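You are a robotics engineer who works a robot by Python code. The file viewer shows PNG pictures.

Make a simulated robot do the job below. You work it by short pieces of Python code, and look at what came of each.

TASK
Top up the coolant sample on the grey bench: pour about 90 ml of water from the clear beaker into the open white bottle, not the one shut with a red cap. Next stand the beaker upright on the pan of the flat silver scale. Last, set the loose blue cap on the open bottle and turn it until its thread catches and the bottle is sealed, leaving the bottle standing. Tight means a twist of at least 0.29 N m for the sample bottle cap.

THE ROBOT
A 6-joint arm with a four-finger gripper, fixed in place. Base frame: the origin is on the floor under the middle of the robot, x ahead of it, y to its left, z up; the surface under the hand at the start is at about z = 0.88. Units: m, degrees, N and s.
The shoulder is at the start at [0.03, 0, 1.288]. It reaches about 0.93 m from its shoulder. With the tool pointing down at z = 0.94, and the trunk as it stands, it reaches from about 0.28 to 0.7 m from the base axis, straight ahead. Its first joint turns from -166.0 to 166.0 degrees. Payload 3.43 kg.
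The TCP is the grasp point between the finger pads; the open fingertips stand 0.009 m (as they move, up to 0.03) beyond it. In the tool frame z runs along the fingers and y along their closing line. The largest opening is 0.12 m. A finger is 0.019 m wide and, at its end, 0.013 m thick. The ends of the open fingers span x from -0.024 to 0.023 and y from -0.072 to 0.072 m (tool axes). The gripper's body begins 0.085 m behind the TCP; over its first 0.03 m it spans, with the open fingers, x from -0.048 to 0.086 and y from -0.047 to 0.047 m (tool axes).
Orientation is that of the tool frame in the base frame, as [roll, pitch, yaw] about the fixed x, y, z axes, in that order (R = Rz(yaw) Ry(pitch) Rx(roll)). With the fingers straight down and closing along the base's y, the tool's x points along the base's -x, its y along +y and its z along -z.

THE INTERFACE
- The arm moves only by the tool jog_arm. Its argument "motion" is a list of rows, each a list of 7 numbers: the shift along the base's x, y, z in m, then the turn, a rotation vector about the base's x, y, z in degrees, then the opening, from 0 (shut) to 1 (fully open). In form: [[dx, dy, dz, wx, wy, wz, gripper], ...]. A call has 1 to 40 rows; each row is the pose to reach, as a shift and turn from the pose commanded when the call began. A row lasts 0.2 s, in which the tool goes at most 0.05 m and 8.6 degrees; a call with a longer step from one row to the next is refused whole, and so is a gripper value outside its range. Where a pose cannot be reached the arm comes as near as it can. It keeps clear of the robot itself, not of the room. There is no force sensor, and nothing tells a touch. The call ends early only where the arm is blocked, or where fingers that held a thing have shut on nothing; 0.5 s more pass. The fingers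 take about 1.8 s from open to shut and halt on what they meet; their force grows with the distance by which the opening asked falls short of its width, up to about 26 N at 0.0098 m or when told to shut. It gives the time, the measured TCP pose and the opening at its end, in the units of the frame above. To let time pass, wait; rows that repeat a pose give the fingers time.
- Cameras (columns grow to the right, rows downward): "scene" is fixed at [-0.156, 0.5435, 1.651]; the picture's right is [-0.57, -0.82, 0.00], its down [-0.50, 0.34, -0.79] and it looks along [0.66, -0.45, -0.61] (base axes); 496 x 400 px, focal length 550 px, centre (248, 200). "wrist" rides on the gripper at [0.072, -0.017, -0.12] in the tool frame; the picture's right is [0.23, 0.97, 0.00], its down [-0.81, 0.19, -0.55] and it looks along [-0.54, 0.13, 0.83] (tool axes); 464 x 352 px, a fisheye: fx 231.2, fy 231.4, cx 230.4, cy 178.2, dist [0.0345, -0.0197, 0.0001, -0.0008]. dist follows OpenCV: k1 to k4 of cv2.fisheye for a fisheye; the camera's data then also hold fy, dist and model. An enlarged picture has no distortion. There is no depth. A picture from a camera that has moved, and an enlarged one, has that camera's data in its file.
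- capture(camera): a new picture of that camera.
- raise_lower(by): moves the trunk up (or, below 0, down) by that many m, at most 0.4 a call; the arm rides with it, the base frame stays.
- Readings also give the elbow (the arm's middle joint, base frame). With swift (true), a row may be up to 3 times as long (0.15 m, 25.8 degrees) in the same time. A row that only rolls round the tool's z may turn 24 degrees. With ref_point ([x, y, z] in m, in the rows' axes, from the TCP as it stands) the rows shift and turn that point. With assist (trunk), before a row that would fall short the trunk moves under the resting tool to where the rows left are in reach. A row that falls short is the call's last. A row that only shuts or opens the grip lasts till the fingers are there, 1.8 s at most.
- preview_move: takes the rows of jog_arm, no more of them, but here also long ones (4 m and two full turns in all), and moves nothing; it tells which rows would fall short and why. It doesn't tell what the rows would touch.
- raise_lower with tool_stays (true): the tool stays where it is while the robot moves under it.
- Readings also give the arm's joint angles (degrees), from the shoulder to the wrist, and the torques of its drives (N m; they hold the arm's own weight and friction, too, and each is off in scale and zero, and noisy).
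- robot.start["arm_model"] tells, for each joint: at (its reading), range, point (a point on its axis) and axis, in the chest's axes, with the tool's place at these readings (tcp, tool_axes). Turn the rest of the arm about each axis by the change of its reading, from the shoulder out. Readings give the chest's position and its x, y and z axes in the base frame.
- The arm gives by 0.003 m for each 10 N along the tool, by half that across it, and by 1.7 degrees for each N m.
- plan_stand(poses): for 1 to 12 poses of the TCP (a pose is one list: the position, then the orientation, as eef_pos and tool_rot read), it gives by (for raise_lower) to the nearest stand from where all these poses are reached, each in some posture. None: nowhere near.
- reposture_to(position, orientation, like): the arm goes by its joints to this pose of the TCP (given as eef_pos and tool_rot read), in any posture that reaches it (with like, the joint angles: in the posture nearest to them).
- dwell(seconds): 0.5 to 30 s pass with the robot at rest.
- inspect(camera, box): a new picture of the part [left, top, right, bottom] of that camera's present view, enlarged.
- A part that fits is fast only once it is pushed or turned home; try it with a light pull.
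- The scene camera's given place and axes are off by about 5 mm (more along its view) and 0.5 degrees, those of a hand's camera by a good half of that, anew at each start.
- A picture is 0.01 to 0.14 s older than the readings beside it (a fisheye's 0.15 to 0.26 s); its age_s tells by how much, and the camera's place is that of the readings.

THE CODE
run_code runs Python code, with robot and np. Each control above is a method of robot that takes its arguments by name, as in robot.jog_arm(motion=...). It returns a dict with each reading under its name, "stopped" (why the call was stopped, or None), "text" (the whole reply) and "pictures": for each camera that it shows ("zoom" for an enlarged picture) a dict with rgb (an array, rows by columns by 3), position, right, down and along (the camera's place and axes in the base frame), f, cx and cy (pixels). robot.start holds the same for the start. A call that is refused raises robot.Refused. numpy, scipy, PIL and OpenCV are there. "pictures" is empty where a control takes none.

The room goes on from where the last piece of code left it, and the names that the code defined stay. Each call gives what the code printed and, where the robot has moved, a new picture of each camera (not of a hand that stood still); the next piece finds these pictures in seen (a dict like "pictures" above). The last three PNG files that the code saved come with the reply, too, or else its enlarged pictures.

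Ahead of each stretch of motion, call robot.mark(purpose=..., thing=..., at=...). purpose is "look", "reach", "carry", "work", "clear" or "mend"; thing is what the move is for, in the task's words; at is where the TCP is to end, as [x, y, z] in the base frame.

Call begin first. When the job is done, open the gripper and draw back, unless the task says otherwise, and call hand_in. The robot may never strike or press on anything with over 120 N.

Request:
begin()

```text
The code runs in /workdir/runs/start0.
time_s: 0.0
eef_pos: [0.2552, 0.4705, 1.3389]
tool_rot: [-180.0, 0.0, -180.0]
grip_width: 0.1195
joint angles: [-64.5, 27.0, 0.0, 69.2, 0.0, 83.8, 64.5]
joint torques: [-0.65, -21.62, 0.08, -9.68, 0.1, 0.09, 0.12]
elbow: [0.1153, 0.174, 1.5857]
trunk travel left (down, up): [-0.199, 0.241]
chest position: [0.0012, 0.0002, 1.2875]
chest axes: [[1.0, 0.0, 0.0], [0.0, 1.0, 0.0], [0.0, 0.0, 1.0]]
at 0 s; pictures: scene, wrist
```

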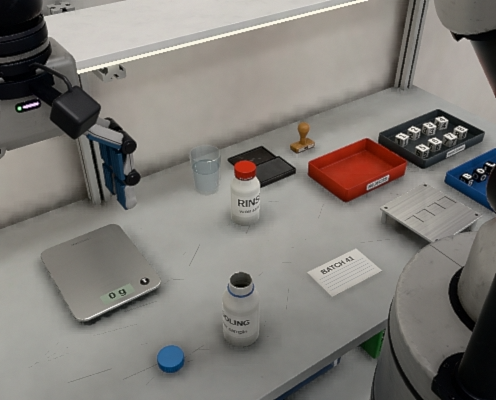

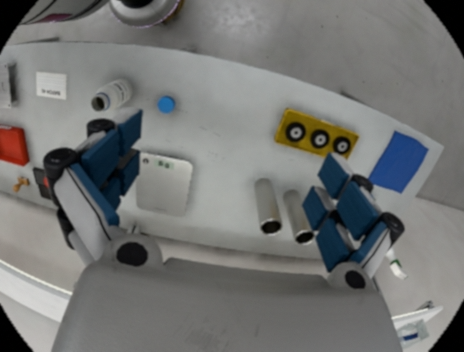

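```python
import json
s=robot.start
for k,v in s.items():
    if k not in('pictures',): print(k, v)
for c,p in s['pictures'].items():
    print(c,{k:v for k,v in p.items() if k!='rgb'})
from PIL import Image
Z={}
def zoom(name,cam,box):
    r=robot.inspect(camera=cam,box=box)
    p=r['pictures']['zoom']; Z[name]=p
    Image.fromarray(p['rgb']).save(name+'.png')
    print(name,p['rgb'].shape,{k:v for k,v in p.items() if k!='rgb'})
    return p
zoom('beaker','scene',[170,130,250,210]);zoom('bottle','scene',[195,265,285,355]);zoom('cap','scene',[140,330,205,390])
```

```text
stopped None
text time_s: 0.0
eef_pos: [0.2552, 0.4705, 1.3389]
tool_rot: [-180.0, 0.0, -180.0]
grip_width: 0.1195
joint angles: [-64.5, 27.0, 0.0, 69.2, 0.0, 83.8, 64.5]
joint torques: [-0.65, -21.62, 0.08, -9.68, 0.1, 0.09, 0.12]
elbow: [0.1153, 0.174, 1.5857]
trunk travel left (down, up): [-0.199, 0.241]
chest position: [0.0012, 0.0002, 1.2875]
chest axes: [[1.0, 0.0, 0.0], [0.0, 1.0, 0.0], [0.0, 0.0, 1.0]]
time_s 0.0
eef_pos [0.2552, 0.4705, 1.3389]
tool_rot [-180.0, 0.0, -180.0]
grip_width 0.1195
joint angles [-64.5, 27.0, 0.0, 69.2, 0.0, 83.8, 64.5]
joint torques [-0.65, -21.62, 0.08, -9.68, 0.1, 0.09, 0.12]
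elbow [0.1153, 0.174, 1.5857]
trunk travel left (down, up) [-0.199, 0.241]
chest position [0.0012, 0.0002, 1.2875]
chest axes [[1.0, 0.0, 0.0], [0.0, 1.0, 0.0], [0.0, 0.0, 1.0]]
arm_model {'at': [-64.45, 27.0, 0.0, 69.17, 0.03, 83.85, 64.48], 'range': [[-164.0, 164.0], [-84.0, 118.0], [0.0, 0.0], [2.0, 147.0], [-164.0, 164.0], [-115.0, 115.0], [-172.0, 172.0]], 'point': [[0.03, 0.0, -0.1638], [0.03, 0.0, 0.0], [0.0508, 0.0435, 0.0945], [0.1135, 0.1746, 0.2982], [0.16, 0.2719, 0.3238], [0.2551, 0.471, 0.2999], [0.2551, 0.471, 0.2299]], 'axis': [[0.0, 0.0, -1.0], [-0.9022, 0.4313, 0.0], [0.0, 0.0, 0.0], [-0.9022, 0.4313, 0.0], [0.4288, 0.897, -0.1075], [-0.9022, 0.4313, 0.0006], [-0.0007, -0.0001, -1.0]], 'slides': [False, False, False, False, False, False, False], 'tcp': [0.2549, 0.471, 0.0519], 'tool_axes': [[-1.0, 0.0006, 0.0007], [0.0006, 1.0, -0.0001], [-0.0007, -0.0001, -1.0]]}
scene {'position': array([-0.156 ,  0.5435,  1.651 ]), 'right': array([-0.5654, -0.8248,  0.    ]), 'down': array([-0.5012,  0.3436, -0.7942]), 'along': array([ 0.6551, -0.449 , -0.6077]), 'f': 549.5, 'cx': 248.0, 'cy': 200.0, 'age_s': 0.122}
wrist {'position': array([0.182, 0.454, 1.459]), 'right': array([-0.23  ,  0.9732, -0.0016]), 'down': array([0.8109, 0.1925, 0.5525]), 'along': array([ 0.5381,  0.1258, -0.8335]), 'f': 231.2, 'cx': 230.4, 'cy': 178.2, 'fy': 231.4, 'dist': array([ 0.0345, -0.0197,  0.0001, -0.0008]), 'model': 'fisheye', 'age_s': 0.202}
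beaker (400, 496, 3) {'position': array([-0.156 ,  0.5435,  1.651 ]), 'right': array([-0.5654, -0.8248,  0.    ]), 'down': array([-0.5012,  0.3436, -0.7942]), 'along': array([ 0.6551, -0.449 , -0.6077]), 'f': 2747.5, 'cx': 438.0, 'cy': 350.0, 'age_s': 0.122}
bottle (400, 496, 3) {'position': array([-0.156 ,  0.5435,  1.651 ]), 'right': array([-0.5654, -0.8248,  0.    ]), 'down': array([-0.5012,  0.3436, -0.7942]), 'along': array([ 0.6551, -0.449 , -0.6077]), 'f': 2442.2, 'cx': 283.6, 'cy': -288.9, 'age_s': 0.122}
cap (400, 496, 3) {'position': array([-0.156 ,  0.5435,  1.651 ]), 'right': array([-0.5654, -0.8248,  0.    ]), 'down': array([-0.5012,  0.3436, -0.7942]), 'along': array([ 0.6551, -0.449 , -0.6077]), 'f': 3663.3, 'cx': 751.3, 'cy': -866.7, 'age_s': 0.122}
at 0 s; pictures: beaker.png, bottle.png, cap.png
```

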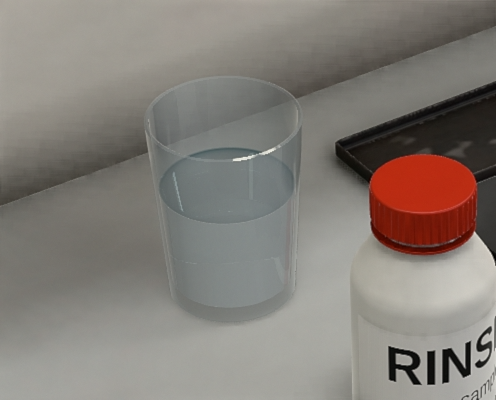

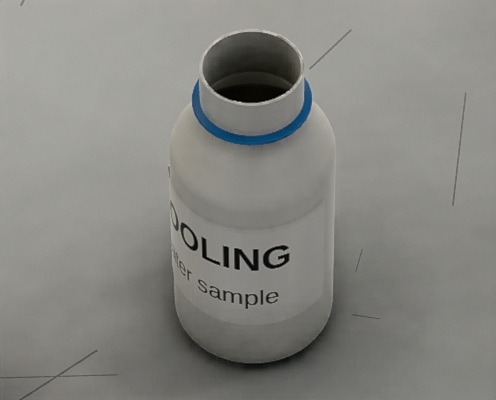

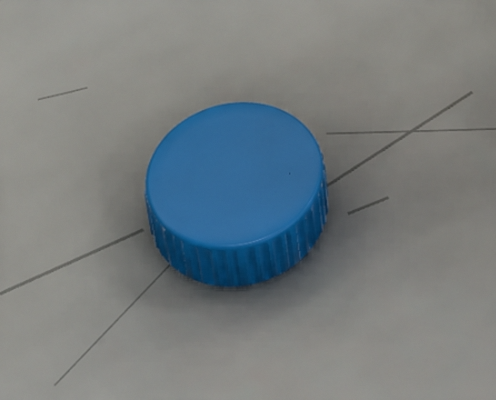

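```python
zoom('scale','scene',[30,210,175,330]);zoom('w1','wrist',[70,60,200,170]);zoom('w2','wrist',[110,130,220,230])
def ray(p,u,v):
    d=p['along']+p['right']*(u-p['cx'])/p['f']+p['down']*(v-p['cy'])/p.get('fy',p['f'])
    return np.array(p['position']),d/np.linalg.norm(d)
def onz(p,u,v,z):
    o,d=ray(p,u,v);return o+d*(z-o[2])/d[2]
def proj(p,X):
    X=np.atleast_2d(X)-p['position']
    z=X@p['along'];return np.stack([p['cx']+p['f']*(X@p['right'])/z,p['cy']+p.get('fy',p['f'])*(X@p['down'])/z],1)
print(onz(Z['beaker'],232,287,.88),onz(Z['bottle'],253,300,.88),onz(Z['cap'],238,215,.88))
```

```text
scale (400, 496, 3) {'position': array([-0.156 ,  0.5435,  1.651 ]), 'right': array([-0.5654, -0.8248,  0.    ]), 'down': array([-0.5012,  0.3436, -0.7942]), 'along': array([ 0.6551, -0.449 , -0.6077]), 'f': 1831.7, 'cx': 733.0, 'cy': -33.3, 'age_s': 0.122}
w1 (464, 464, 3) {'position': array([0.182, 0.454, 1.459]), 'right': array([-0.23  ,  0.9732, -0.0016]), 'down': array([0.8109, 0.1925, 0.5525]), 'along': array([ 0.5381,  0.1258, -0.8335]), 'f': 592.4, 'cx': 542.1, 'cy': 441.9, 'age_s': 0.202}
w2 (464, 464, 3) {'position': array([0.182, 0.454, 1.459]), 'right': array([-0.23  ,  0.9732, -0.0016]), 'down': array([0.8109, 0.1925, 0.5525]), 'along': array([ 0.5381,  0.1258, -0.8335]), 'f': 869.9, 'cx': 502.7, 'cy': 223.8, 'age_s': 0.202}
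[0.77128974 0.02682559 0.88      ] [0.36622033 0.20024746 0.88      ] [0.38075325 0.33114276 0.88      ]
at 0 s; pictures: scale.png, w1.png, w2.png
```

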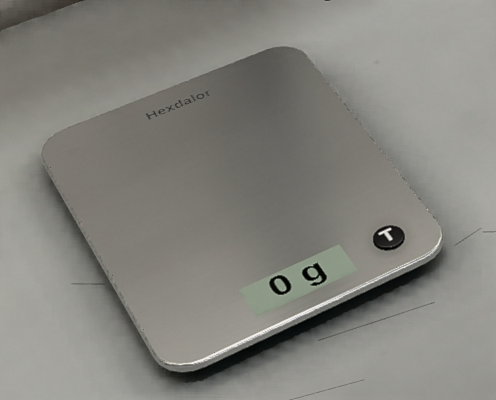

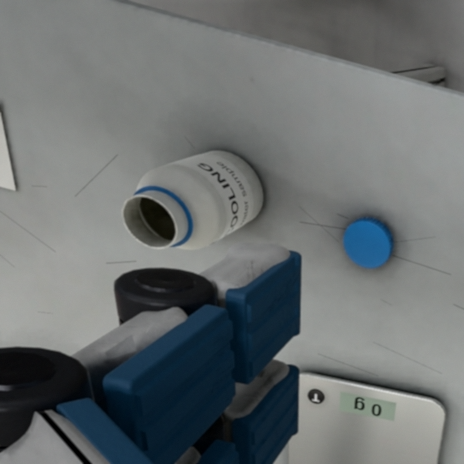

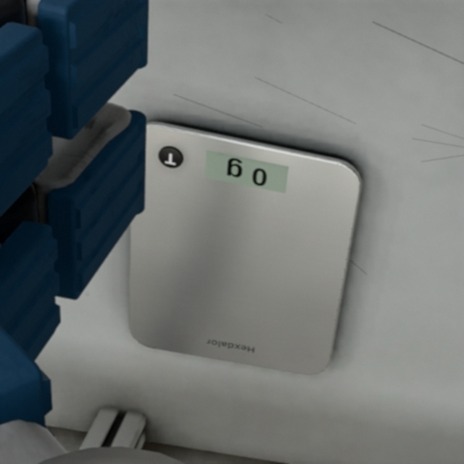

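```python
def tri(*obs):
    A=np.zeros((3,3));b=np.zeros(3);rs=[]
    for p,u,v in obs:
        o,d=ray(p,u,v);M=np.eye(3)-np.outer(d,d);A+=M;b+=M@o;rs.append((o,M))
    X=np.linalg.solve(A,b)
    return X.round(4),[round(float(np.linalg.norm(M@(X-o))),4) for o,M in rs]
print('cap',tri((Z['cap'],235,174),(Z['w1'],367,243)))
print('mouth',tri((Z['bottle'],252,66),(Z['w1'],150,222)))
print('T',tri((Z['scale'],388,236),(Z['w2'],171,157)))
print('disp',tri((Z['scale'],240,288),(Z['w2'],287,193)))
print('disp',tri((Z['scale'],359,274),(Z['w2'],206,150)))
print('Hex',tri((Z['scale'],178,104),(Z['w2'],231,346)))
print('scratch',tri((Z['cap'],472,92),(Z['w1'],301,207)))
print('scratch',tri((Z['scale'],434,302),(Z['w2'],174,94)))
import cv2
def up(p,name,k=2):
    Image.fromarray(cv2.resize(p['rgb'],None,fx=k,fy=k,interpolation=cv2.INTER_CUBIC)).save(name+'.png')
up(s['pictures']['scene'],'s',2.5);up(s['pictures']['wrist'],'w',2.5)
```

```text
cap (array([0.3548, 0.3388, 0.9324]), [0.0019, 0.0019])
mouth (array([0.337 , 0.219 , 1.0462]), [0.0003, 0.0003])
T (array([0.5093, 0.3057, 0.9505]), [0.0027, 0.0027])
disp (array([0.5268, 0.3824, 0.9411]), [0.0028, 0.0028])
disp (array([0.5107, 0.3238, 0.9314]), [0.0031, 0.0031])
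Hex (array([0.6713, 0.3568, 0.9499]), [0.0048, 0.0048])
scratch (array([0.3325, 0.2871, 0.9487]), [0.0012, 0.0012])
scratch (array([0.4756, 0.2988, 0.9257]), [0.0024, 0.0024])
at 0 s; pictures: s.png, w.png
```

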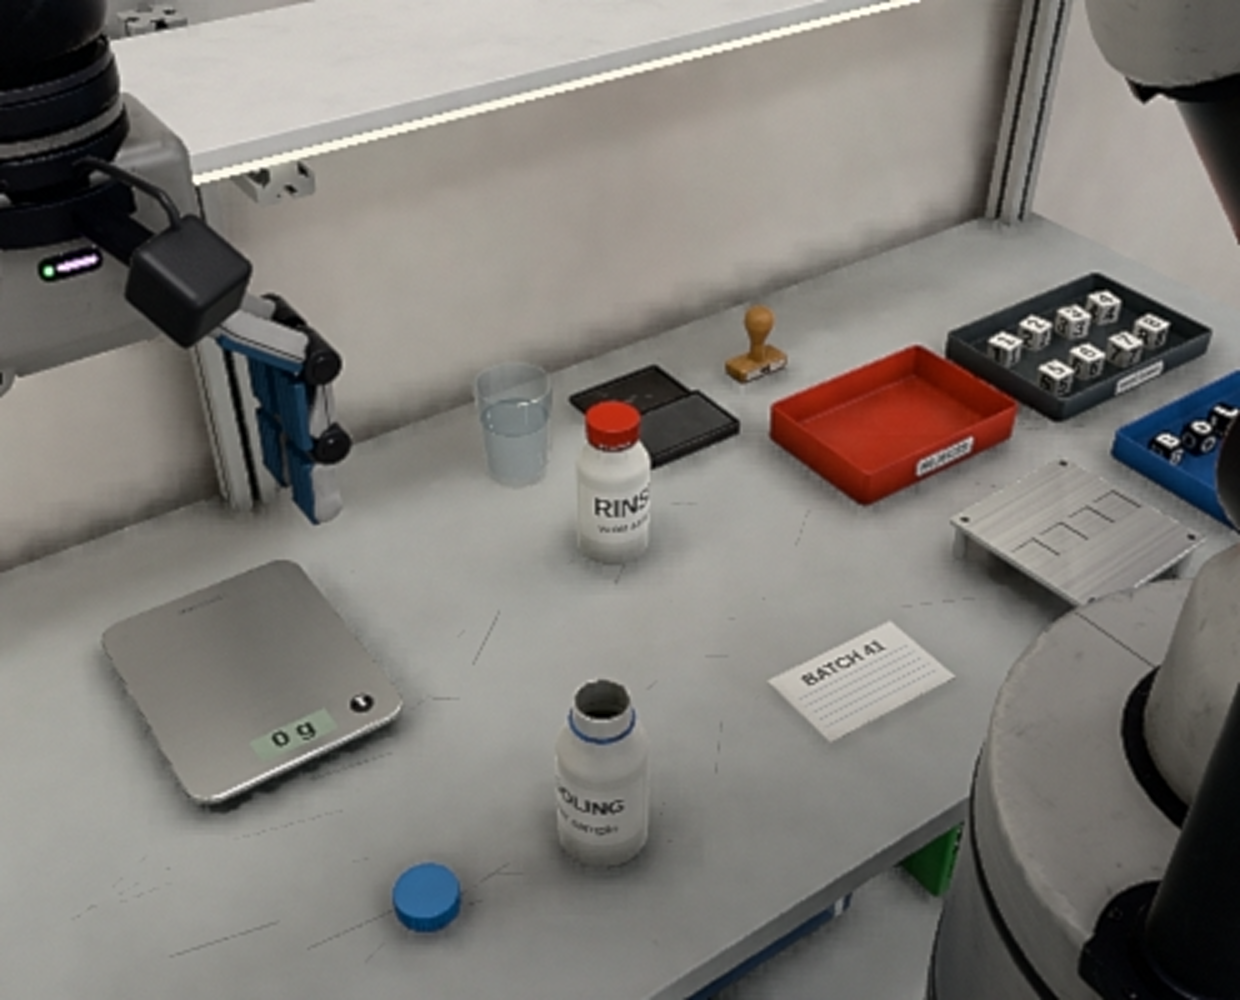

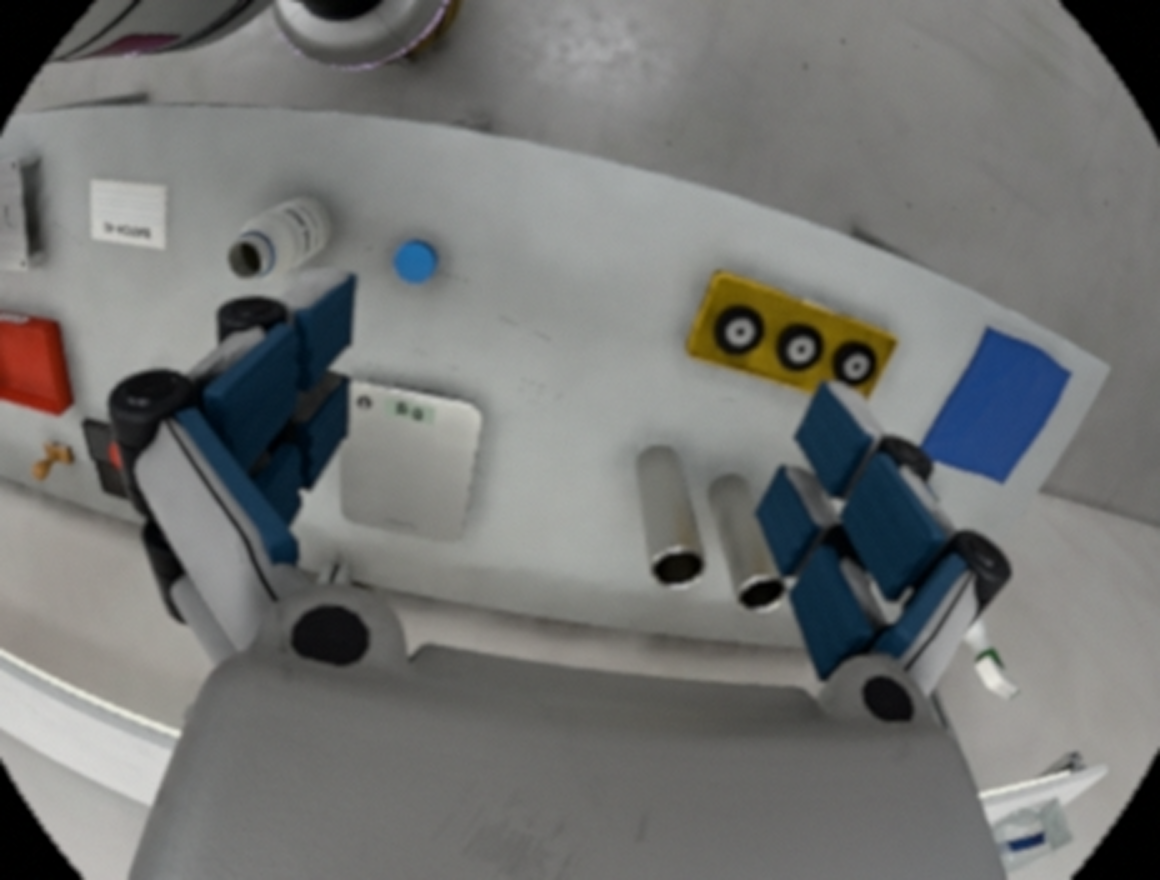

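```python
from scipy.spatial.transform import Rotation as Ro
from scipy.optimize import least_squares
np.set_printoptions(precision=4,suppress=True,linewidth=160)
def camdir(p,u,v):
    x=(u-p['cx'])/p['f'];y=(v-p['cy'])/p.get('fy',p['f'])
    if p.get('model')=='fisheye':
        td=np.hypot(x,y);t=td;k=p['dist']
        for i in range(30): t=td/(1+k[0]*t**2+k[1]*t**4+k[2]*t**6+k[3]*t**8)
        return np.array([x/td*np.sin(t),y/td*np.sin(t),np.cos(t)])
    d=np.array([x,y,1.]);return d/np.linalg.norm(d)
def Rc(p):
    M=np.stack([p['right'],p['down'],p['along']],1);U,_,V=np.linalg.svd(M);return U@V
def ray(p,u,v): return np.array(p['position']),Rc(p)@camdir(p,u,v)
def proj(p,X):
    C=(np.atleast_2d(X)-p['position'])@Rc(p)
    if p.get('model')=='fisheye':
        r=np.hypot(C[:,0],C[:,1]);t=np.arctan2(r,C[:,2]);k=p['dist']
        td=t*(1+k[0]*t**2+k[1]*t**4+k[2]*t**6+k[3]*t**8);x=C[:,0]/r*td;y=C[:,1]/r*td
    else: x=C[:,0]/C[:,2];y=C[:,1]/C[:,2]
    return np.stack([p['cx']+p['f']*x,p['cy']+p.get('fy',p['f'])*y],1)
S0=s['pictures']['scene'];W0=s['pictures']['wrist']
for z in (1.2,1.25,1.3,1.35):
    print(z,[onz(S0,u,v,z) for u,v in[(78,72),(368,0)]],[onz(W0,u,v,z) for u,v in[(0,261),(70,295),(442,307)]])
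print('post',onz(S0,97,203,.9),onz(W0,134,224,.9),onz(S0,402,90,.9))
print('back edge',onz(S0,0,229,.9),onz(S0,280,126,.9))
print('front edge',onz(S0,260,400,.9),onz(S0,385,320,.9),onz(W0,100,42,.9),onz(W0,300,82,.9))
print('tubes',onz(W0,263,186,.9),onz(W0,292,197,.9),[ (onz(W0,271,226,z),onz(W0,305,237,z)) for z in(1.0,1.05,1.1)])
print('rinse',onz(S0,245,214,.9),'pad',onz(S0,228,158,.9),onz(S0,260,186,.9))
zoom('w3','wrist',[235,160,335,260]);zoom('fing','scene',[70,110,160,220]);zoom('w4','wrist',[0,40,110,180])
```

```text
1.2 [array([0.8542, 0.2513, 1.2   ]), array([ 0.8547, -0.524 ,  1.2   ])] [array([ 0.8859, -0.2281,  1.2   ]), array([0.8983, 0.1007, 1.2   ]), array([0.9257, 1.8656, 1.2   ])]
1.25 [array([0.7422, 0.2837, 1.25  ]), array([ 0.7426, -0.4057,  1.25  ])] [array([ 0.75  , -0.0965,  1.25  ]), array([0.76  , 0.1689, 1.25  ]), array([0.7821, 1.5931, 1.25  ])]
1.3 [array([0.6302, 0.3161, 1.3   ]), array([ 0.6306, -0.2873,  1.3   ])] [array([0.6141, 0.0352, 1.3   ]), array([0.6217, 0.2371, 1.3   ]), array([0.6385, 1.3206, 1.3   ])]
1.35 [array([0.5182, 0.3485, 1.35  ]), array([ 0.5185, -0.169 ,  1.35  ])] [array([0.4782, 0.1669, 1.35  ]), array([0.4835, 0.3053, 1.35  ]), array([0.495 , 1.0481, 1.35  ])]
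post [0.8351 0.2729 0.9   ] [0.8164 0.2451 0.9   ] [ 0.8431 -0.71    0.9   ]
back edge [0.8658 0.4757 0.9   ] [ 0.8783 -0.2714  0.9   ]
front edge [0.2295 0.2571 0.9   ] [ 0.2331 -0.0138  0.9   ] [0.2248 0.1323 0.9   ] [0.2314 0.6384 0.9   ]
tubes [0.5475 0.6395 0.9   ] [0.5671 0.743  0.9   ] [(array([0.6097, 0.6724, 1.    ]), array([0.635 , 0.7942, 1.    ])), (array([0.5631, 0.6486, 1.05  ]), array([0.5857, 0.7571, 1.05  ])), (array([0.5165, 0.6248, 1.1   ]), array([0.5363, 0.72  , 1.1   ]))]
rinse [0.6159 0.0223 0.9   ] pad [ 0.8243 -0.0678  0.9   ] [ 0.682  -0.0648  0.9   ]
w3 (464, 464, 3) {'position': array([0.182, 0.454, 1.459]), 'right': array([-0.23  ,  0.9732, -0.0016]), 'down': array([0.8109, 0.1925, 0.5525]), 'along': array([ 0.5381,  0.1258, -0.8335]), 'f': 958.3, 'cx': -19.3, 'cy': 83.5, 'age_s': 0.202}
fing (400, 496, 3) {'position': array([-0.156 ,  0.5435,  1.651 ]), 'right': array([-0.5654, -0.8248,  0.    ]), 'down': array([-0.5012,  0.3436, -0.7942]), 'along': array([ 0.6551, -0.449 , -0.6077]), 'f': 1998.2, 'cx': 731.6, 'cy': 327.3, 'age_s': 0.122}
w4 (464, 464, 3) {'position': array([0.182, 0.454, 1.459]), 'right': array([-0.23  ,  0.9732, -0.0016]), 'down': array([0.8109, 0.1925, 0.5525]), 'along': array([ 0.5381,  0.1258, -0.8335]), 'f': 215.2, 'cx': 461.3, 'cy': 461.3, 'age_s': 0.202}
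at 0 s; pictures: w3.png, fing.png, w4.png
```

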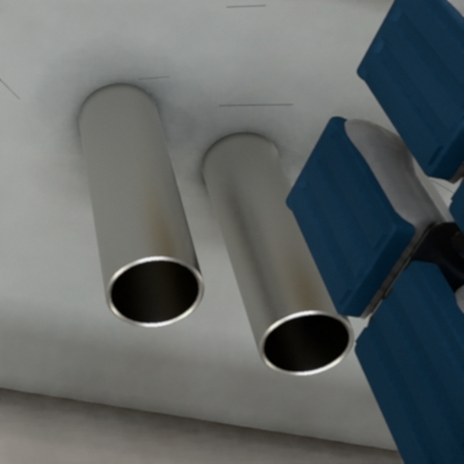

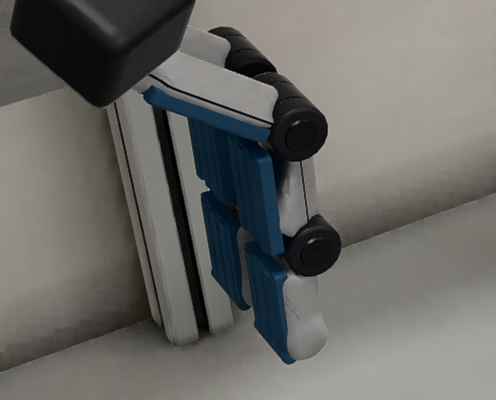

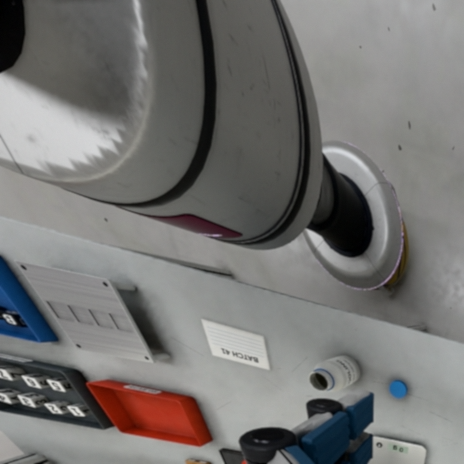

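```python
AM=s['arm_model'];Q0=np.array(AM['at']);PT=np.array(AM['point']);AX=np.array(AM['axis']);RG=np.array(AM['range'])
IDX=[0,1,3,4,5,6]
CH=np.array(s['chest position'])
def fk(q,ch=None,pts=False):
    ch=CH if ch is None else ch
    R=np.eye(3);t=np.zeros(3);P=[]
    for i in range(7):
        P.append(R@PT[i]+t+ch)
        if i==2: continue
        a=AX[i]/np.linalg.norm(AX[i]);r=Ro.from_rotvec(a*np.radians(q[i]-Q0[i])).as_matrix()
        t=t+R@(PT[i]-r@PT[i]);R=R@r
    p=R@np.array(AM['tcp'])+t+ch;Rt=R@np.array(AM['tool_axes']).T
    return (p,Rt,np.array(P)) if pts else (p,Rt)
def ik(p,R,q0,ch=None,lim=True):
    def f(x):
        q=np.zeros(7);q[IDX]=x;a,b=fk(q,ch)
        return np.r_[(a-p)*5,Ro.from_matrix(b@R.T).as_rotvec()]
    x0=np.array(q0,float)[IDX]
    if lim: r=least_squares(f,np.clip(x0,RG[IDX,0]+.1,RG[IDX,1]-.1),bounds=(RG[IDX,0],RG[IDX,1]))
    else: r=least_squares(f,x0)
    q=np.zeros(7);q[IDX]=r.x;return q,np.linalg.norm(r.fun)
def side(head,pitch,camup=True):
    h,p=np.radians([head,pitch])
    z=np.array([np.cos(h)*np.cos(p),np.sin(h)*np.cos(p),-np.sin(p)])
    x=np.array([np.cos(h)*np.sin(p),np.sin(h)*np.sin(p),np.cos(p)])
    if not camup:x=-x
    return np.stack([x,np.cross(z,x),z],1)
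def allik(p,R,ch=None):
    out=[]
    a=-np.degrees(np.arctan2(p[1],p[0]))
    for j4 in(-120,0,120):
      for j5 in(-60,60):
        for j6 in(-100,100):
            q,e=ik(p,R,[a,40,0,100,j4,j5,j6],ch)
            if e<2e-3 and not any(np.abs(q-o).max()<2 for o in out): out.append(q)
    return out
for nm,p,R in [('grasp',[.74,.04,.94],side(-50,20)),('grasp',[.74,.04,.94],side(-60,15)),('pre',[.66,.14,.99],side(-50,20)),
   ('pour0',[.345,.27,1.02],side(-90,20)),('pour1',[.345,.27,1.05],side(-90,60)),('pour2',[.345,.27,1.07],side(-90,95)),
   ('pour0b',[.345,.27,1.02],side(-60,20)),('pour2b',[.345,.27,1.07],side(-60,95)),
   ('scale',[.61,.35,.96],side(-30,20)),('scale',[.61,.35,.96],side(-50,20)),('cap',[.37,.335,.92],side(-90,90))]:
    print(nm,[q.round(0).tolist() for q in allik(np.array(p),R)])
```

```text
grasp [[-21.0, 92.0, 0.0, 46.0, -89.0, 63.0, -46.0], [-21.0, 92.0, 0.0, 46.0, 91.0, -63.0, 134.0]]
grasp []
pre [[-34.0, 79.0, 0.0, 65.0, -83.0, 70.0, -38.0], [-34.0, 79.0, 0.0, 65.0, 97.0, -70.0, 142.0]]
pour0 [[-58.0, 77.0, 0.0, 62.0, -31.0, 105.0, -21.0], [-58.0, 77.0, 0.0, 62.0, 149.0, -105.0, 159.0]]
pour1 [[-51.0, 46.0, 0.0, 98.0, -21.0, 62.0, -25.0], [-51.0, 46.0, 0.0, 98.0, 159.0, -62.0, 155.0]]
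pour2 [[-38.0, 29.0, 0.0, 121.0, 8.0, 28.0, -59.0]]
pour0b [[-67.0, 68.0, 0.0, 87.0, -49.0, 86.0, -19.0], [-67.0, 68.0, 0.0, 87.0, 131.0, -86.0, 161.0]]
pour2b [[-38.0, 30.0, 0.0, 119.0, 10.0, 31.0, -90.0]]
scale [[-51.0, 88.0, 0.0, 50.0, -83.0, 69.0, -45.0], [-51.0, 88.0, 0.0, 50.0, 97.0, -69.0, 135.0]]
scale []
cap [[-45.0, 56.0, 0.0, 101.0, -0.0, 23.0, -45.0]]
at 0 s; pictures: none, as the robot has not moved
```

```python
def zavg(name,cam,box,n=4,k=2,save=True):
    ims=[]
    for i in range(n):
        p=robot.inspect(camera=cam,box=box)['pictures']['zoom'];ims.append(p['rgb'].astype(float))
    p=dict(p);p['rgb']=np.mean(ims,0).round().astype(np.uint8);Z[name]=p
    if save: up(p,name,k)
    return p
p=zavg('beaker6','scene',[165,136,247,202]);print(p['f'],p['cx'],p['cy'])
p=zavg('bottle6','scene',[192,269,292,349]);print(p['f'],p['cx'],p['cy'])
p=zavg('card','scene',[300,238,390,306]);print(p['f'],p['cx'],p['cy'])
```

```text
3323.8 502.0 387.5
2725.5 277.8 -340.6
3028.3 -286.6 -196.8
at 0 s; pictures: beaker6.png, bottle6.png, card.png
```

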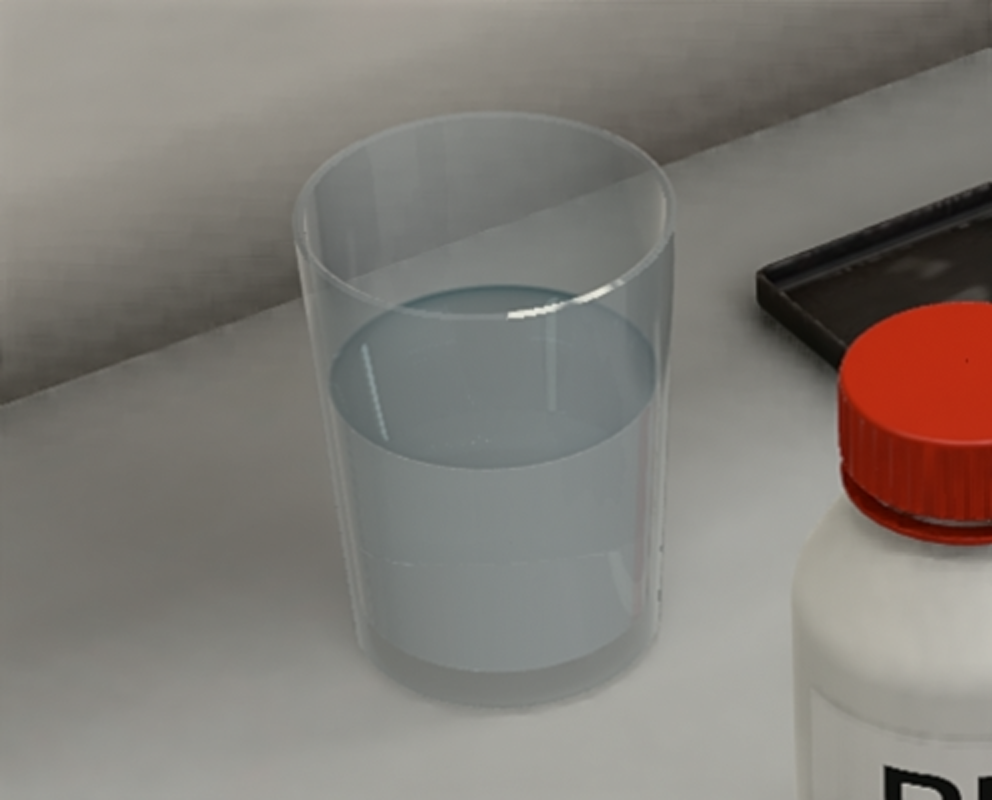

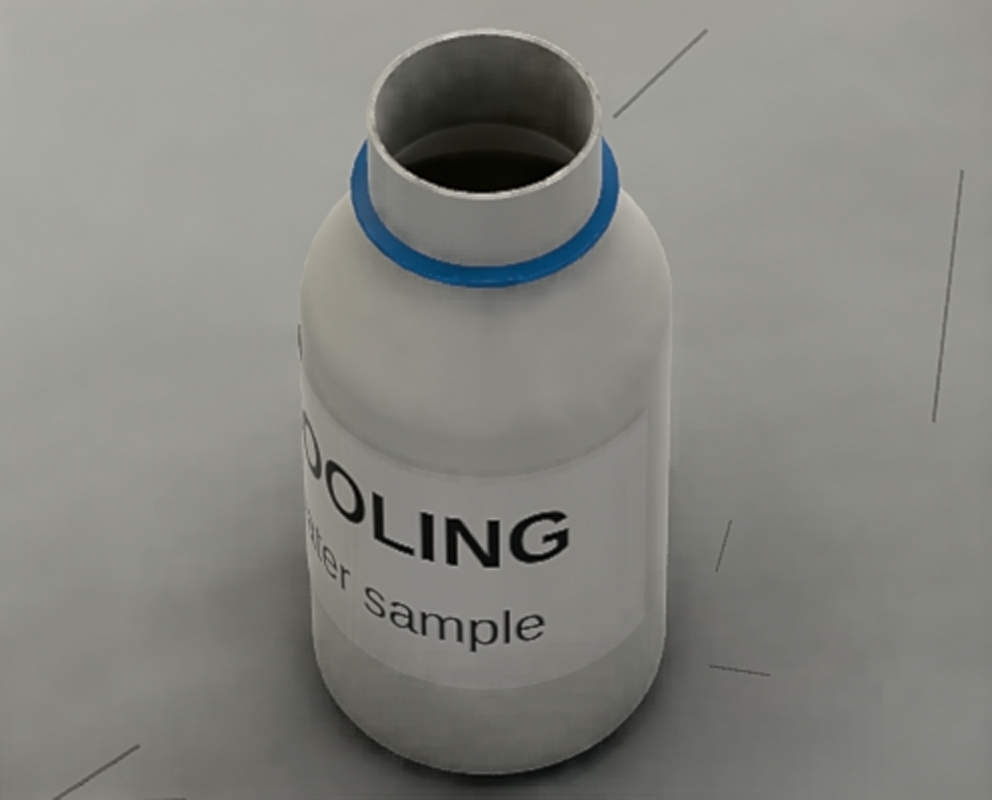

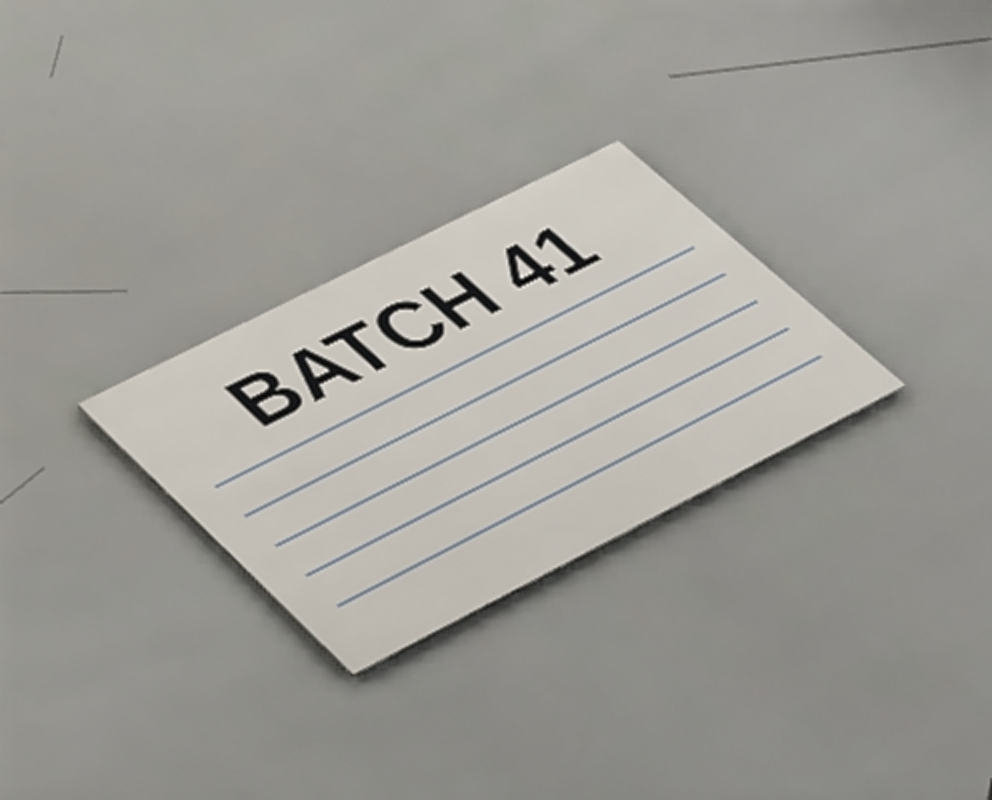

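```python
def h2(u,v,k=2): return ((u+.5)/k-.5,(v+.5)/k-.5)
def circres(p,pts,c,z,r,k=2):
    return [np.linalg.norm(onz(p,*h2(u,v,k),z)[:2]-c)-r for u,v in pts]
BK=dict(rim=[(293,222),(676,208),(485,111),(485,321)],wat=[(330,381),(657,373),(492,285),(494,469)],wb=[(508,671),(372,620),(640,613),(440,662),(580,658)],ob=[(510,708),(359,642),(661,625),(420,692),(600,688)])
BT=dict(rim=[(366,114),(602,113),(484,29),(484,199)],ring=[(350,190),(619,188),(486,287)],ob=[(490,775),(313,645),(665,640),(380,742),(600,738)])
def fitbeaker(p,zt):
    def f(x):
        c=x[:2];return np.r_[circres(p,BK['rim'],c,zt+x[2],x[3]),circres(p,BK['wat'],c,zt+x[4],x[5]),circres(p,BK['wb'],c,zt+x[6],x[7]),circres(p,BK['ob'],c,zt,x[8])]
    r=least_squares(f,[.75,.04,.09,.033,.055,.03,.005,.025,.027]);x=r.x
    return x,np.abs(r.fun).max(),np.pi*(x[4]-x[6])*(x[5]**2+x[5]*x[7]+x[7]**2)/3*1e6
def fitbottle(p,zt):
    def f(x):
        c=x[:2];return np.r_[circres(p,BT['rim'],c,zt+x[2],x[3]),circres(p,BT['ring'],c,zt+x[4],x[5]),circres(p,BT['ob'],c,zt+.003,x[6])]
    r=least_squares(f,[.35,.21,.13,.018,.11,.02,.03]);return r.x,np.abs(r.fun).max()
for zt in(.88,.9): print(fitbeaker(Z['beaker6'],zt),fitbottle(Z['bottle6'],zt))
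def tiles(cam,boxes):
    return [robot.inspect(camera=cam,box=b)['pictures']['zoom'] for b in boxes]
TS=tiles('scene',[[x,y,x+124,y+100] for x in range(0,373,93) for y in range(75,301,75)])
def wtiles(): return tiles('wrist',[[x,y,x+88,y+88] for x in range(23,360,66) for y in range(0,265,66)])
TW=[wtiles()]
def ortho(T,z,x0=.2,x1=.88,y0=-.2,y1=.6,res=.0007,fix=None):
    xs=np.arange(x1,x0,-res);ys=np.arange(y1,y0,-res);X,Y=np.meshgrid(xs,ys,indexing='ij')
    P=np.stack([X.ravel(),Y.ravel(),np.full(X.size,z)],1);out=np.zeros(X.shape+(3,),np.uint8);best=np.full(X.shape,0.)
    for p in T:
        if fix:p=fix(p)
        uv=proj(p,P).reshape(X.shape+(2,)).astype(np.float32);H,W=p['rgb'].shape[:2]
        m=np.minimum(np.minimum(uv[...,0],W-1-uv[...,0]),np.minimum(uv[...,1],H-1-uv[...,1]))
        m[((P-p['position'])@p['along']).reshape(X.shape)<=0]=-1
        im=cv2.remap(p['rgb'],uv[...,0],uv[...,1],cv2.INTER_LINEAR);k=m>best;out[k]=im[k];best[k]=m[k]
    return out
Image.fromarray(ortho(TS,.895)).save('os.png');Image.fromarray(ortho(TW[0],.895)).save('ow.png')
```

```text
(array([ 0.7724,  0.0257,  0.0943,  0.0363,  0.0577,  0.0314, -0.0944,  0.122 ,  0.0297]), np.float64(0.013613433358723018), np.float64(3137.911552408263)) (array([0.365 , 0.2007, 0.132 , 0.0191, 0.1149, 0.0221, 0.0311]), np.float64(0.00047779235615084265))
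(array([0.7489, 0.0386, 0.0914, 0.0354, 0.0557, 0.0306, 0.007 , 0.0273, 0.0294]), np.float64(0.0005594330529877303), np.float64(128.11447796072807)) (array([0.3514, 0.2096, 0.1286, 0.0186, 0.1119, 0.0215, 0.0302]), np.float64(0.0004653485457732226))
at 0 s; pictures: os.png, ow.png
```

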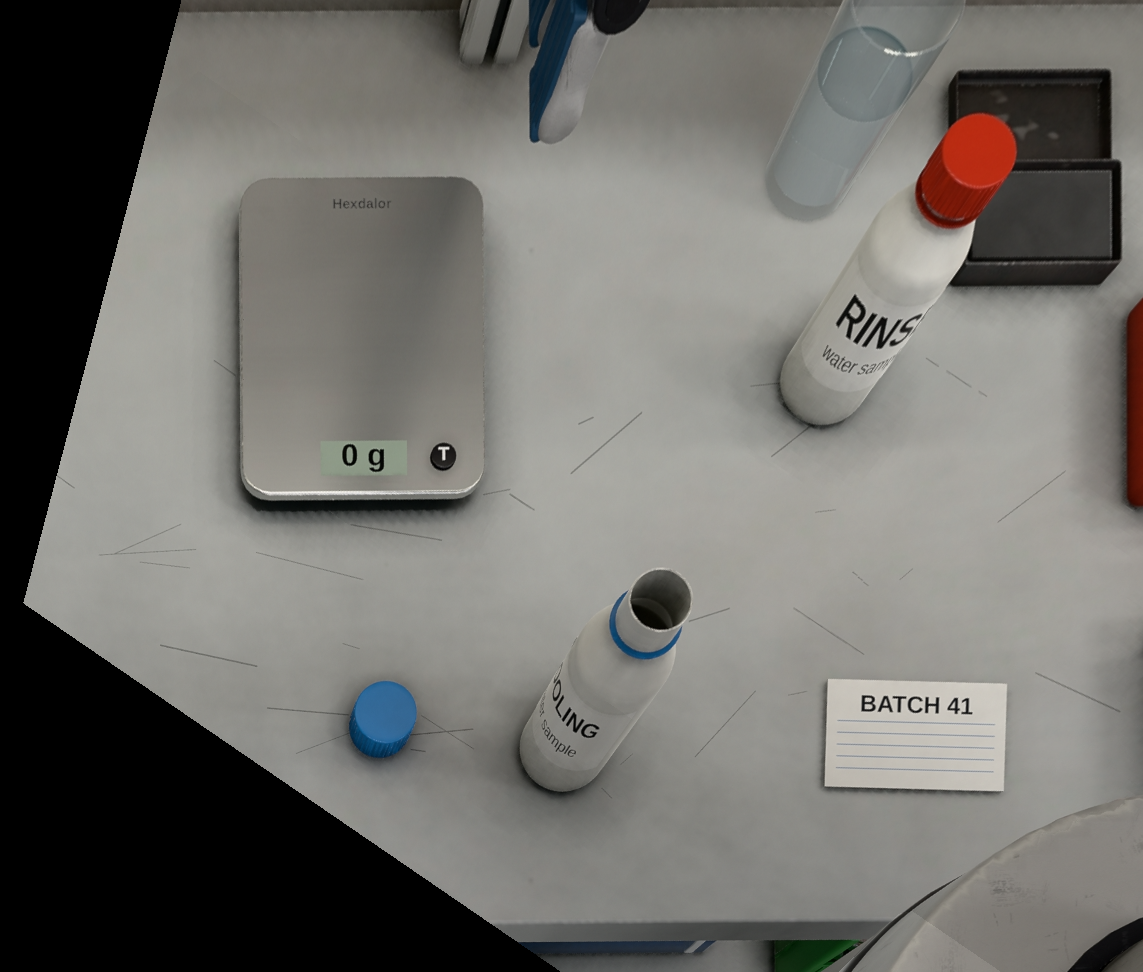

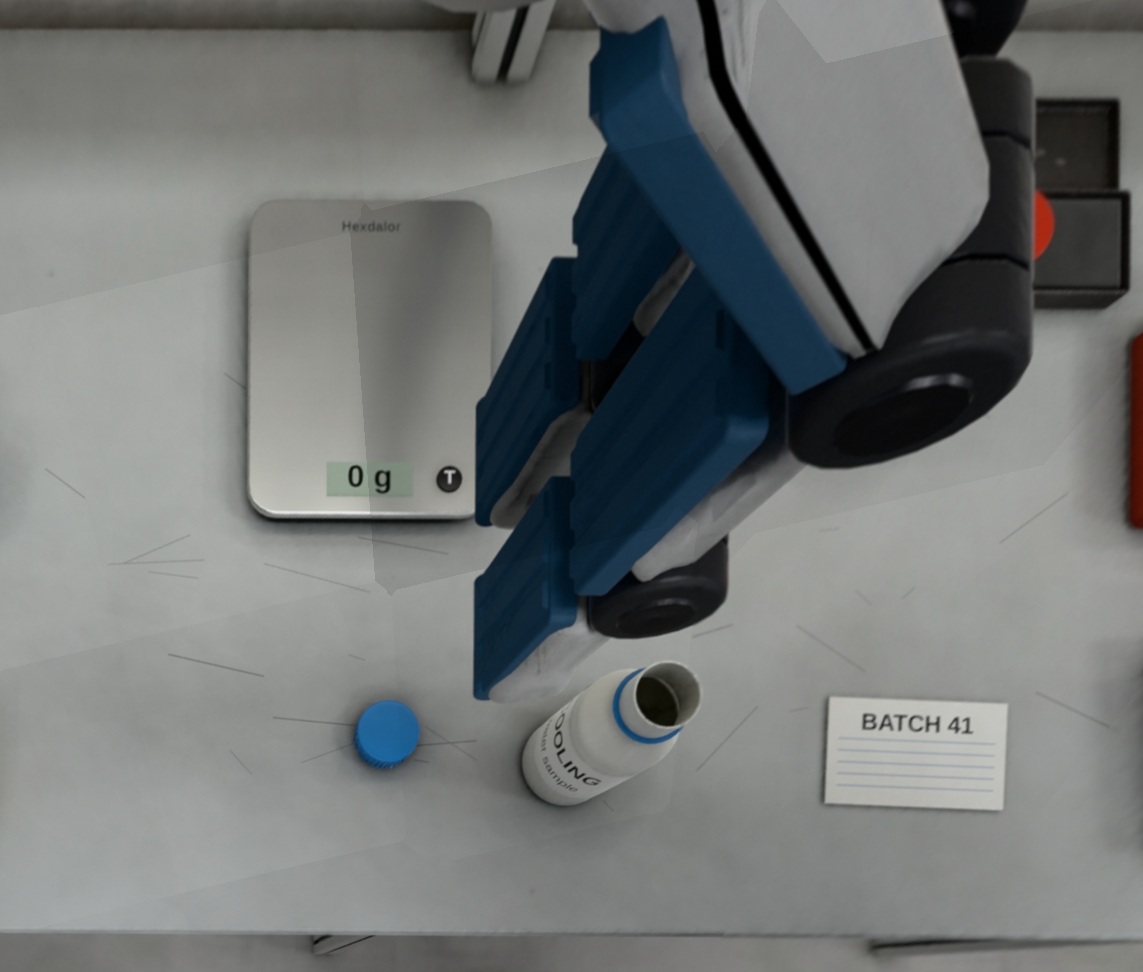

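```python
from scipy.spatial.transform import Slerp, RotationSpline
from scipy.interpolate import CubicSpline, PchipInterpolator
def Rof(r): return Ro.from_euler('xyz',r['tool_rot'],degrees=True).as_matrix()
ST=dict(p=np.array(s['eef_pos']),R=Rof(s),g=1.0,last=s)
R0=Rof(s)
for nm,u,v in[('kn1',58,157),('kn1 out',43,163),('kn2',99,124),('kn2 out',87,127),('tip',142,110),('base',132,254),('Rtip',333,153),('Rkn2',363,181),('Rkn1',393,222),('Rkn1 out',405,230),('Rbase',355,279)]:
    o,d=ray(W0,u,v);o=R0.T@(o-ST['p']);d=R0.T@d;print(nm,o+d*(0.024-o[0])/d[0])
def rows_of(poses):
    return [list(map(float,np.r_[p-ST['p'],Ro.from_matrix(R@ST['R'].T).as_rotvec(degrees=True),g])) for p,R,g in poses]
def path(wps,v=.04,w=7.,ease=True,nmin=2):
    # smooth path from the commanded pose through waypoints (p,R,g)
    W=[(ST['p'],ST['R'],ST['g'])]+[(np.array(p,float),R,g) for p,R,g in wps]
    t=[0]
    for a,b in zip(W,W[1:]): t.append(t[-1]+max(np.linalg.norm(b[0]-a[0])/v,np.degrees(Ro.from_matrix(b[1]@a[1].T).magnitude())/w,.05))
    P=PchipInterpolator(t,[x[0] for x in W]);G=PchipInterpolator(t,[x[2] for x in W]);Rs=Slerp(t,Ro.from_matrix([x[1] for x in W]))
    tt=np.linspace(0,t[-1],600);pp=P(tt);rr=Rs(tt)
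    c=np.r_[0,np.cumsum(np.maximum(np.maximum(np.linalg.norm(np.diff(pp,axis=0),axis=1)/v,np.degrees((rr[1:]*rr[:-1].inv()).magnitude())/w),1e-7))]
    n=nmin
    while True:
        k=np.arange(n)+.5;sp=np.minimum(1,np.minimum(k+.25,n-k+.25)/2.5) if ease else np.ones(n)
        if sp.sum()>=c[-1]:break
        n+=1
    u=np.clip(np.interp(np.cumsum(sp)/sp.sum()*c[-1],c,tt),0,t[-1])
    return [(P(x),Rs(x).as_matrix(),float(np.clip(G(x),0,1))) for x in u]
def show(r):
    print({k:r[k] for k in('time_s','eef_pos','tool_rot','grip_width','joint angles','joint torques','chest position','stopped') if k in r})
def run(poses,quiet=False,**kw):
    for i in range(0,len(poses),40):
        ps=poses[i:i+40];r=robot.jog_arm(motion=rows_of(ps),**kw);ST['last']=r
        if r['stopped']:
            print(r['text']);ST.update(p=np.array(r['eef_pos']),R=Rof(r));return r
        ST.update(p=np.array(ps[-1][0]),R=ps[-1][1],g=ps[-1][2])
    if not quiet: show(r);print('err',np.array(r['eef_pos'])-ST['p'],Ro.from_matrix(Rof(r)@ST['R'].T).as_rotvec(degrees=True))
    return r
def chk(poses,every=3,ch=None):
    q=np.array(ST['last']['joint angles']);ch=np.array(ST['last']['chest position']) if ch is None else ch
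    for i,(p,R,g) in enumerate(poses):
        q,e=ik(p,R,q,ch)
        if i%every==0 or i==len(poses)-1 or e>3e-3:
            _,_,P=fk(q,ch,True);print(i,p.round(3),q.round(0),round(e,4),'elbow',P[3].round(2),'wrist',P[5].round(2),'z',R[:,2].round(2))
full=path([([.66,.16,1.01],side(-55,25),.8)])
chk(full,2);print(robot.preview_move(motion=rows_of(full))['text'])
print('chest',onz(S0,389,320,1.12),onz(S0,410,258,1.12),onz(S0,395,360,1.12))
```

```text
kn1 [ 0.024  -0.075  -0.0531]
kn1 out [ 0.024  -0.0786 -0.059 ]
kn2 [ 0.024  -0.0742 -0.0178]
kn2 out [ 0.024  -0.0783 -0.0234]
tip [ 0.024  -0.0606  0.0121]
base [ 0.024  -0.0301 -0.0868]
Rtip [0.024  0.0665 0.012 ]
Rkn2 [ 0.024   0.0753 -0.0189]
Rkn1 [ 0.024  0.076 -0.054]
Rkn1 out [ 0.024  0.082 -0.059]
Rbase [ 0.024   0.0348 -0.0866]
0 [0.261 0.466 1.334] [-64.  27.   0.  69.   0.  84.  62.] 0.0 elbow [0.12 0.18 1.58] wrist [0.26 0.47 1.58] z [-0.01 -0.02 -1.  ]
2 [0.296 0.439 1.306] [-59.  32.   0.  68.  -1.  88.  49.] 0.0 elbow [0.14 0.19 1.57] wrist [0.31 0.47 1.55] z [-0.05 -0.13 -0.99]
4 [0.336 0.408 1.273] [-56.  38.   0.  64.  -5.  93.  34.] 0.0 elbow [0.17 0.2  1.54] wrist [0.36 0.47 1.51] z [-0.08 -0.26 -0.96]
6 [0.377 0.377 1.24 ] [-52.  44.   0.  61. -10.  96.  20.] 0.0 elbow [0.2  0.22 1.52] wrist [0.4  0.47 1.47] z [-0.07 -0.39 -0.92]
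8 [0.417 0.346 1.207] [-50.  50.   0.  58. -17.  98.   7.] 0.0 elbow [0.22 0.23 1.49] wrist [0.43 0.47 1.42] z [-0.05 -0.51 -0.86]
10 [0.458 0.315 1.174] [-48.  56.   0.  56. -25.  97.  -6.] 0.0 elbow [0.24 0.23 1.46] wrist [0.46 0.47 1.37] z [ 0.01 -0.61 -0.79]
12 [0.498 0.284 1.142] [-46.  61.   0.  55. -33.  95. -17.] 0.0 elbow [0.26 0.23 1.43] wrist [0.48 0.46 1.32] z [ 0.09 -0.69 -0.72]
14 [0.539 0.253 1.109] [-43.  66.   0.  55. -42.  91. -27.] 0.0 elbow [0.28 0.23 1.4 ] wrist [0.49 0.44 1.27] z [ 0.18 -0.75 -0.64]
16 [0.579 0.222 1.076] [-41.  70.   0.  56. -51.  85. -35.] 0.0 elbow [0.29 0.23 1.37] wrist [0.51 0.42 1.21] z [ 0.29 -0.78 -0.56]
18 [0.62  0.191 1.043] [-38.  74.   0.  57. -61.  79. -42.] 0.0 elbow [0.31 0.22 1.35] wrist [0.52 0.38 1.16] z [ 0.4  -0.78 -0.49]
20 [0.654 0.165 1.015] [-35.  77.   0.  58. -71.  73. -46.] 0.0 elbow [0.32 0.2  1.33] wrist [0.53 0.35 1.12] z [ 0.5  -0.75 -0.43]
21 [0.66 0.16 1.01] [-35.  78.   0.  58. -72.  72. -47.] 0.0 elbow [0.32 0.2  1.32] wrist [0.53 0.34 1.11] z [ 0.52 -0.74 -0.42]
every row is in reach
chest [0.1163 0.1454 1.12  ] [0.1784 0.0398 1.12  ] [0.0705 0.183  1.12  ]
at 0 s; pictures: scene, wrist
```

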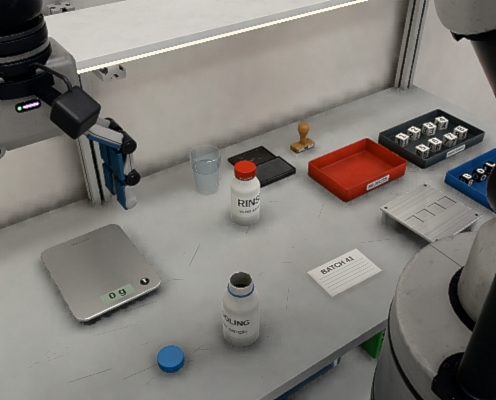

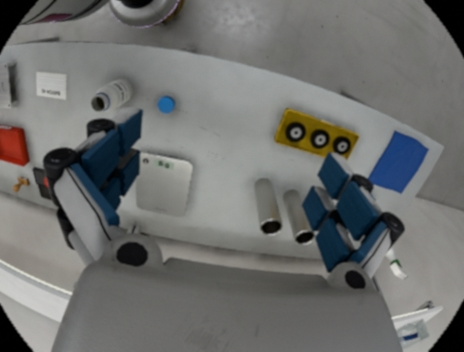

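```python
robot.mark(purpose='reach',thing='clear beaker',at=[.74,.048,.945])
mid=full[10]
r=run(path([mid]))
TW.append(wtiles());RD=[s,r]
Image.fromarray(ortho(TW[1],.895)).save('ow1.png')
```

```text
{'time_s': 3.0, 'eef_pos': [0.4558, 0.3177, 1.1774], 'tool_rot': [-156.6, -30.3, -129.9], 'grip_width': 0.1076, 'joint angles': [-47.9, 56.0, 0.0, 54.9, -24.7, 97.8, -5.7], 'joint torques': [-0.88, -27.66, 0.09, -8.18, -0.9, 1.03, 0.16], 'chest position': [0.0012, 0.0002, 1.2875], 'stopped': None}
err [-0.0018  0.0025  0.003 ] [ 0.0151  0.     -0.0791]
at 3 s; pictures: scene, wrist, ow1.png
```

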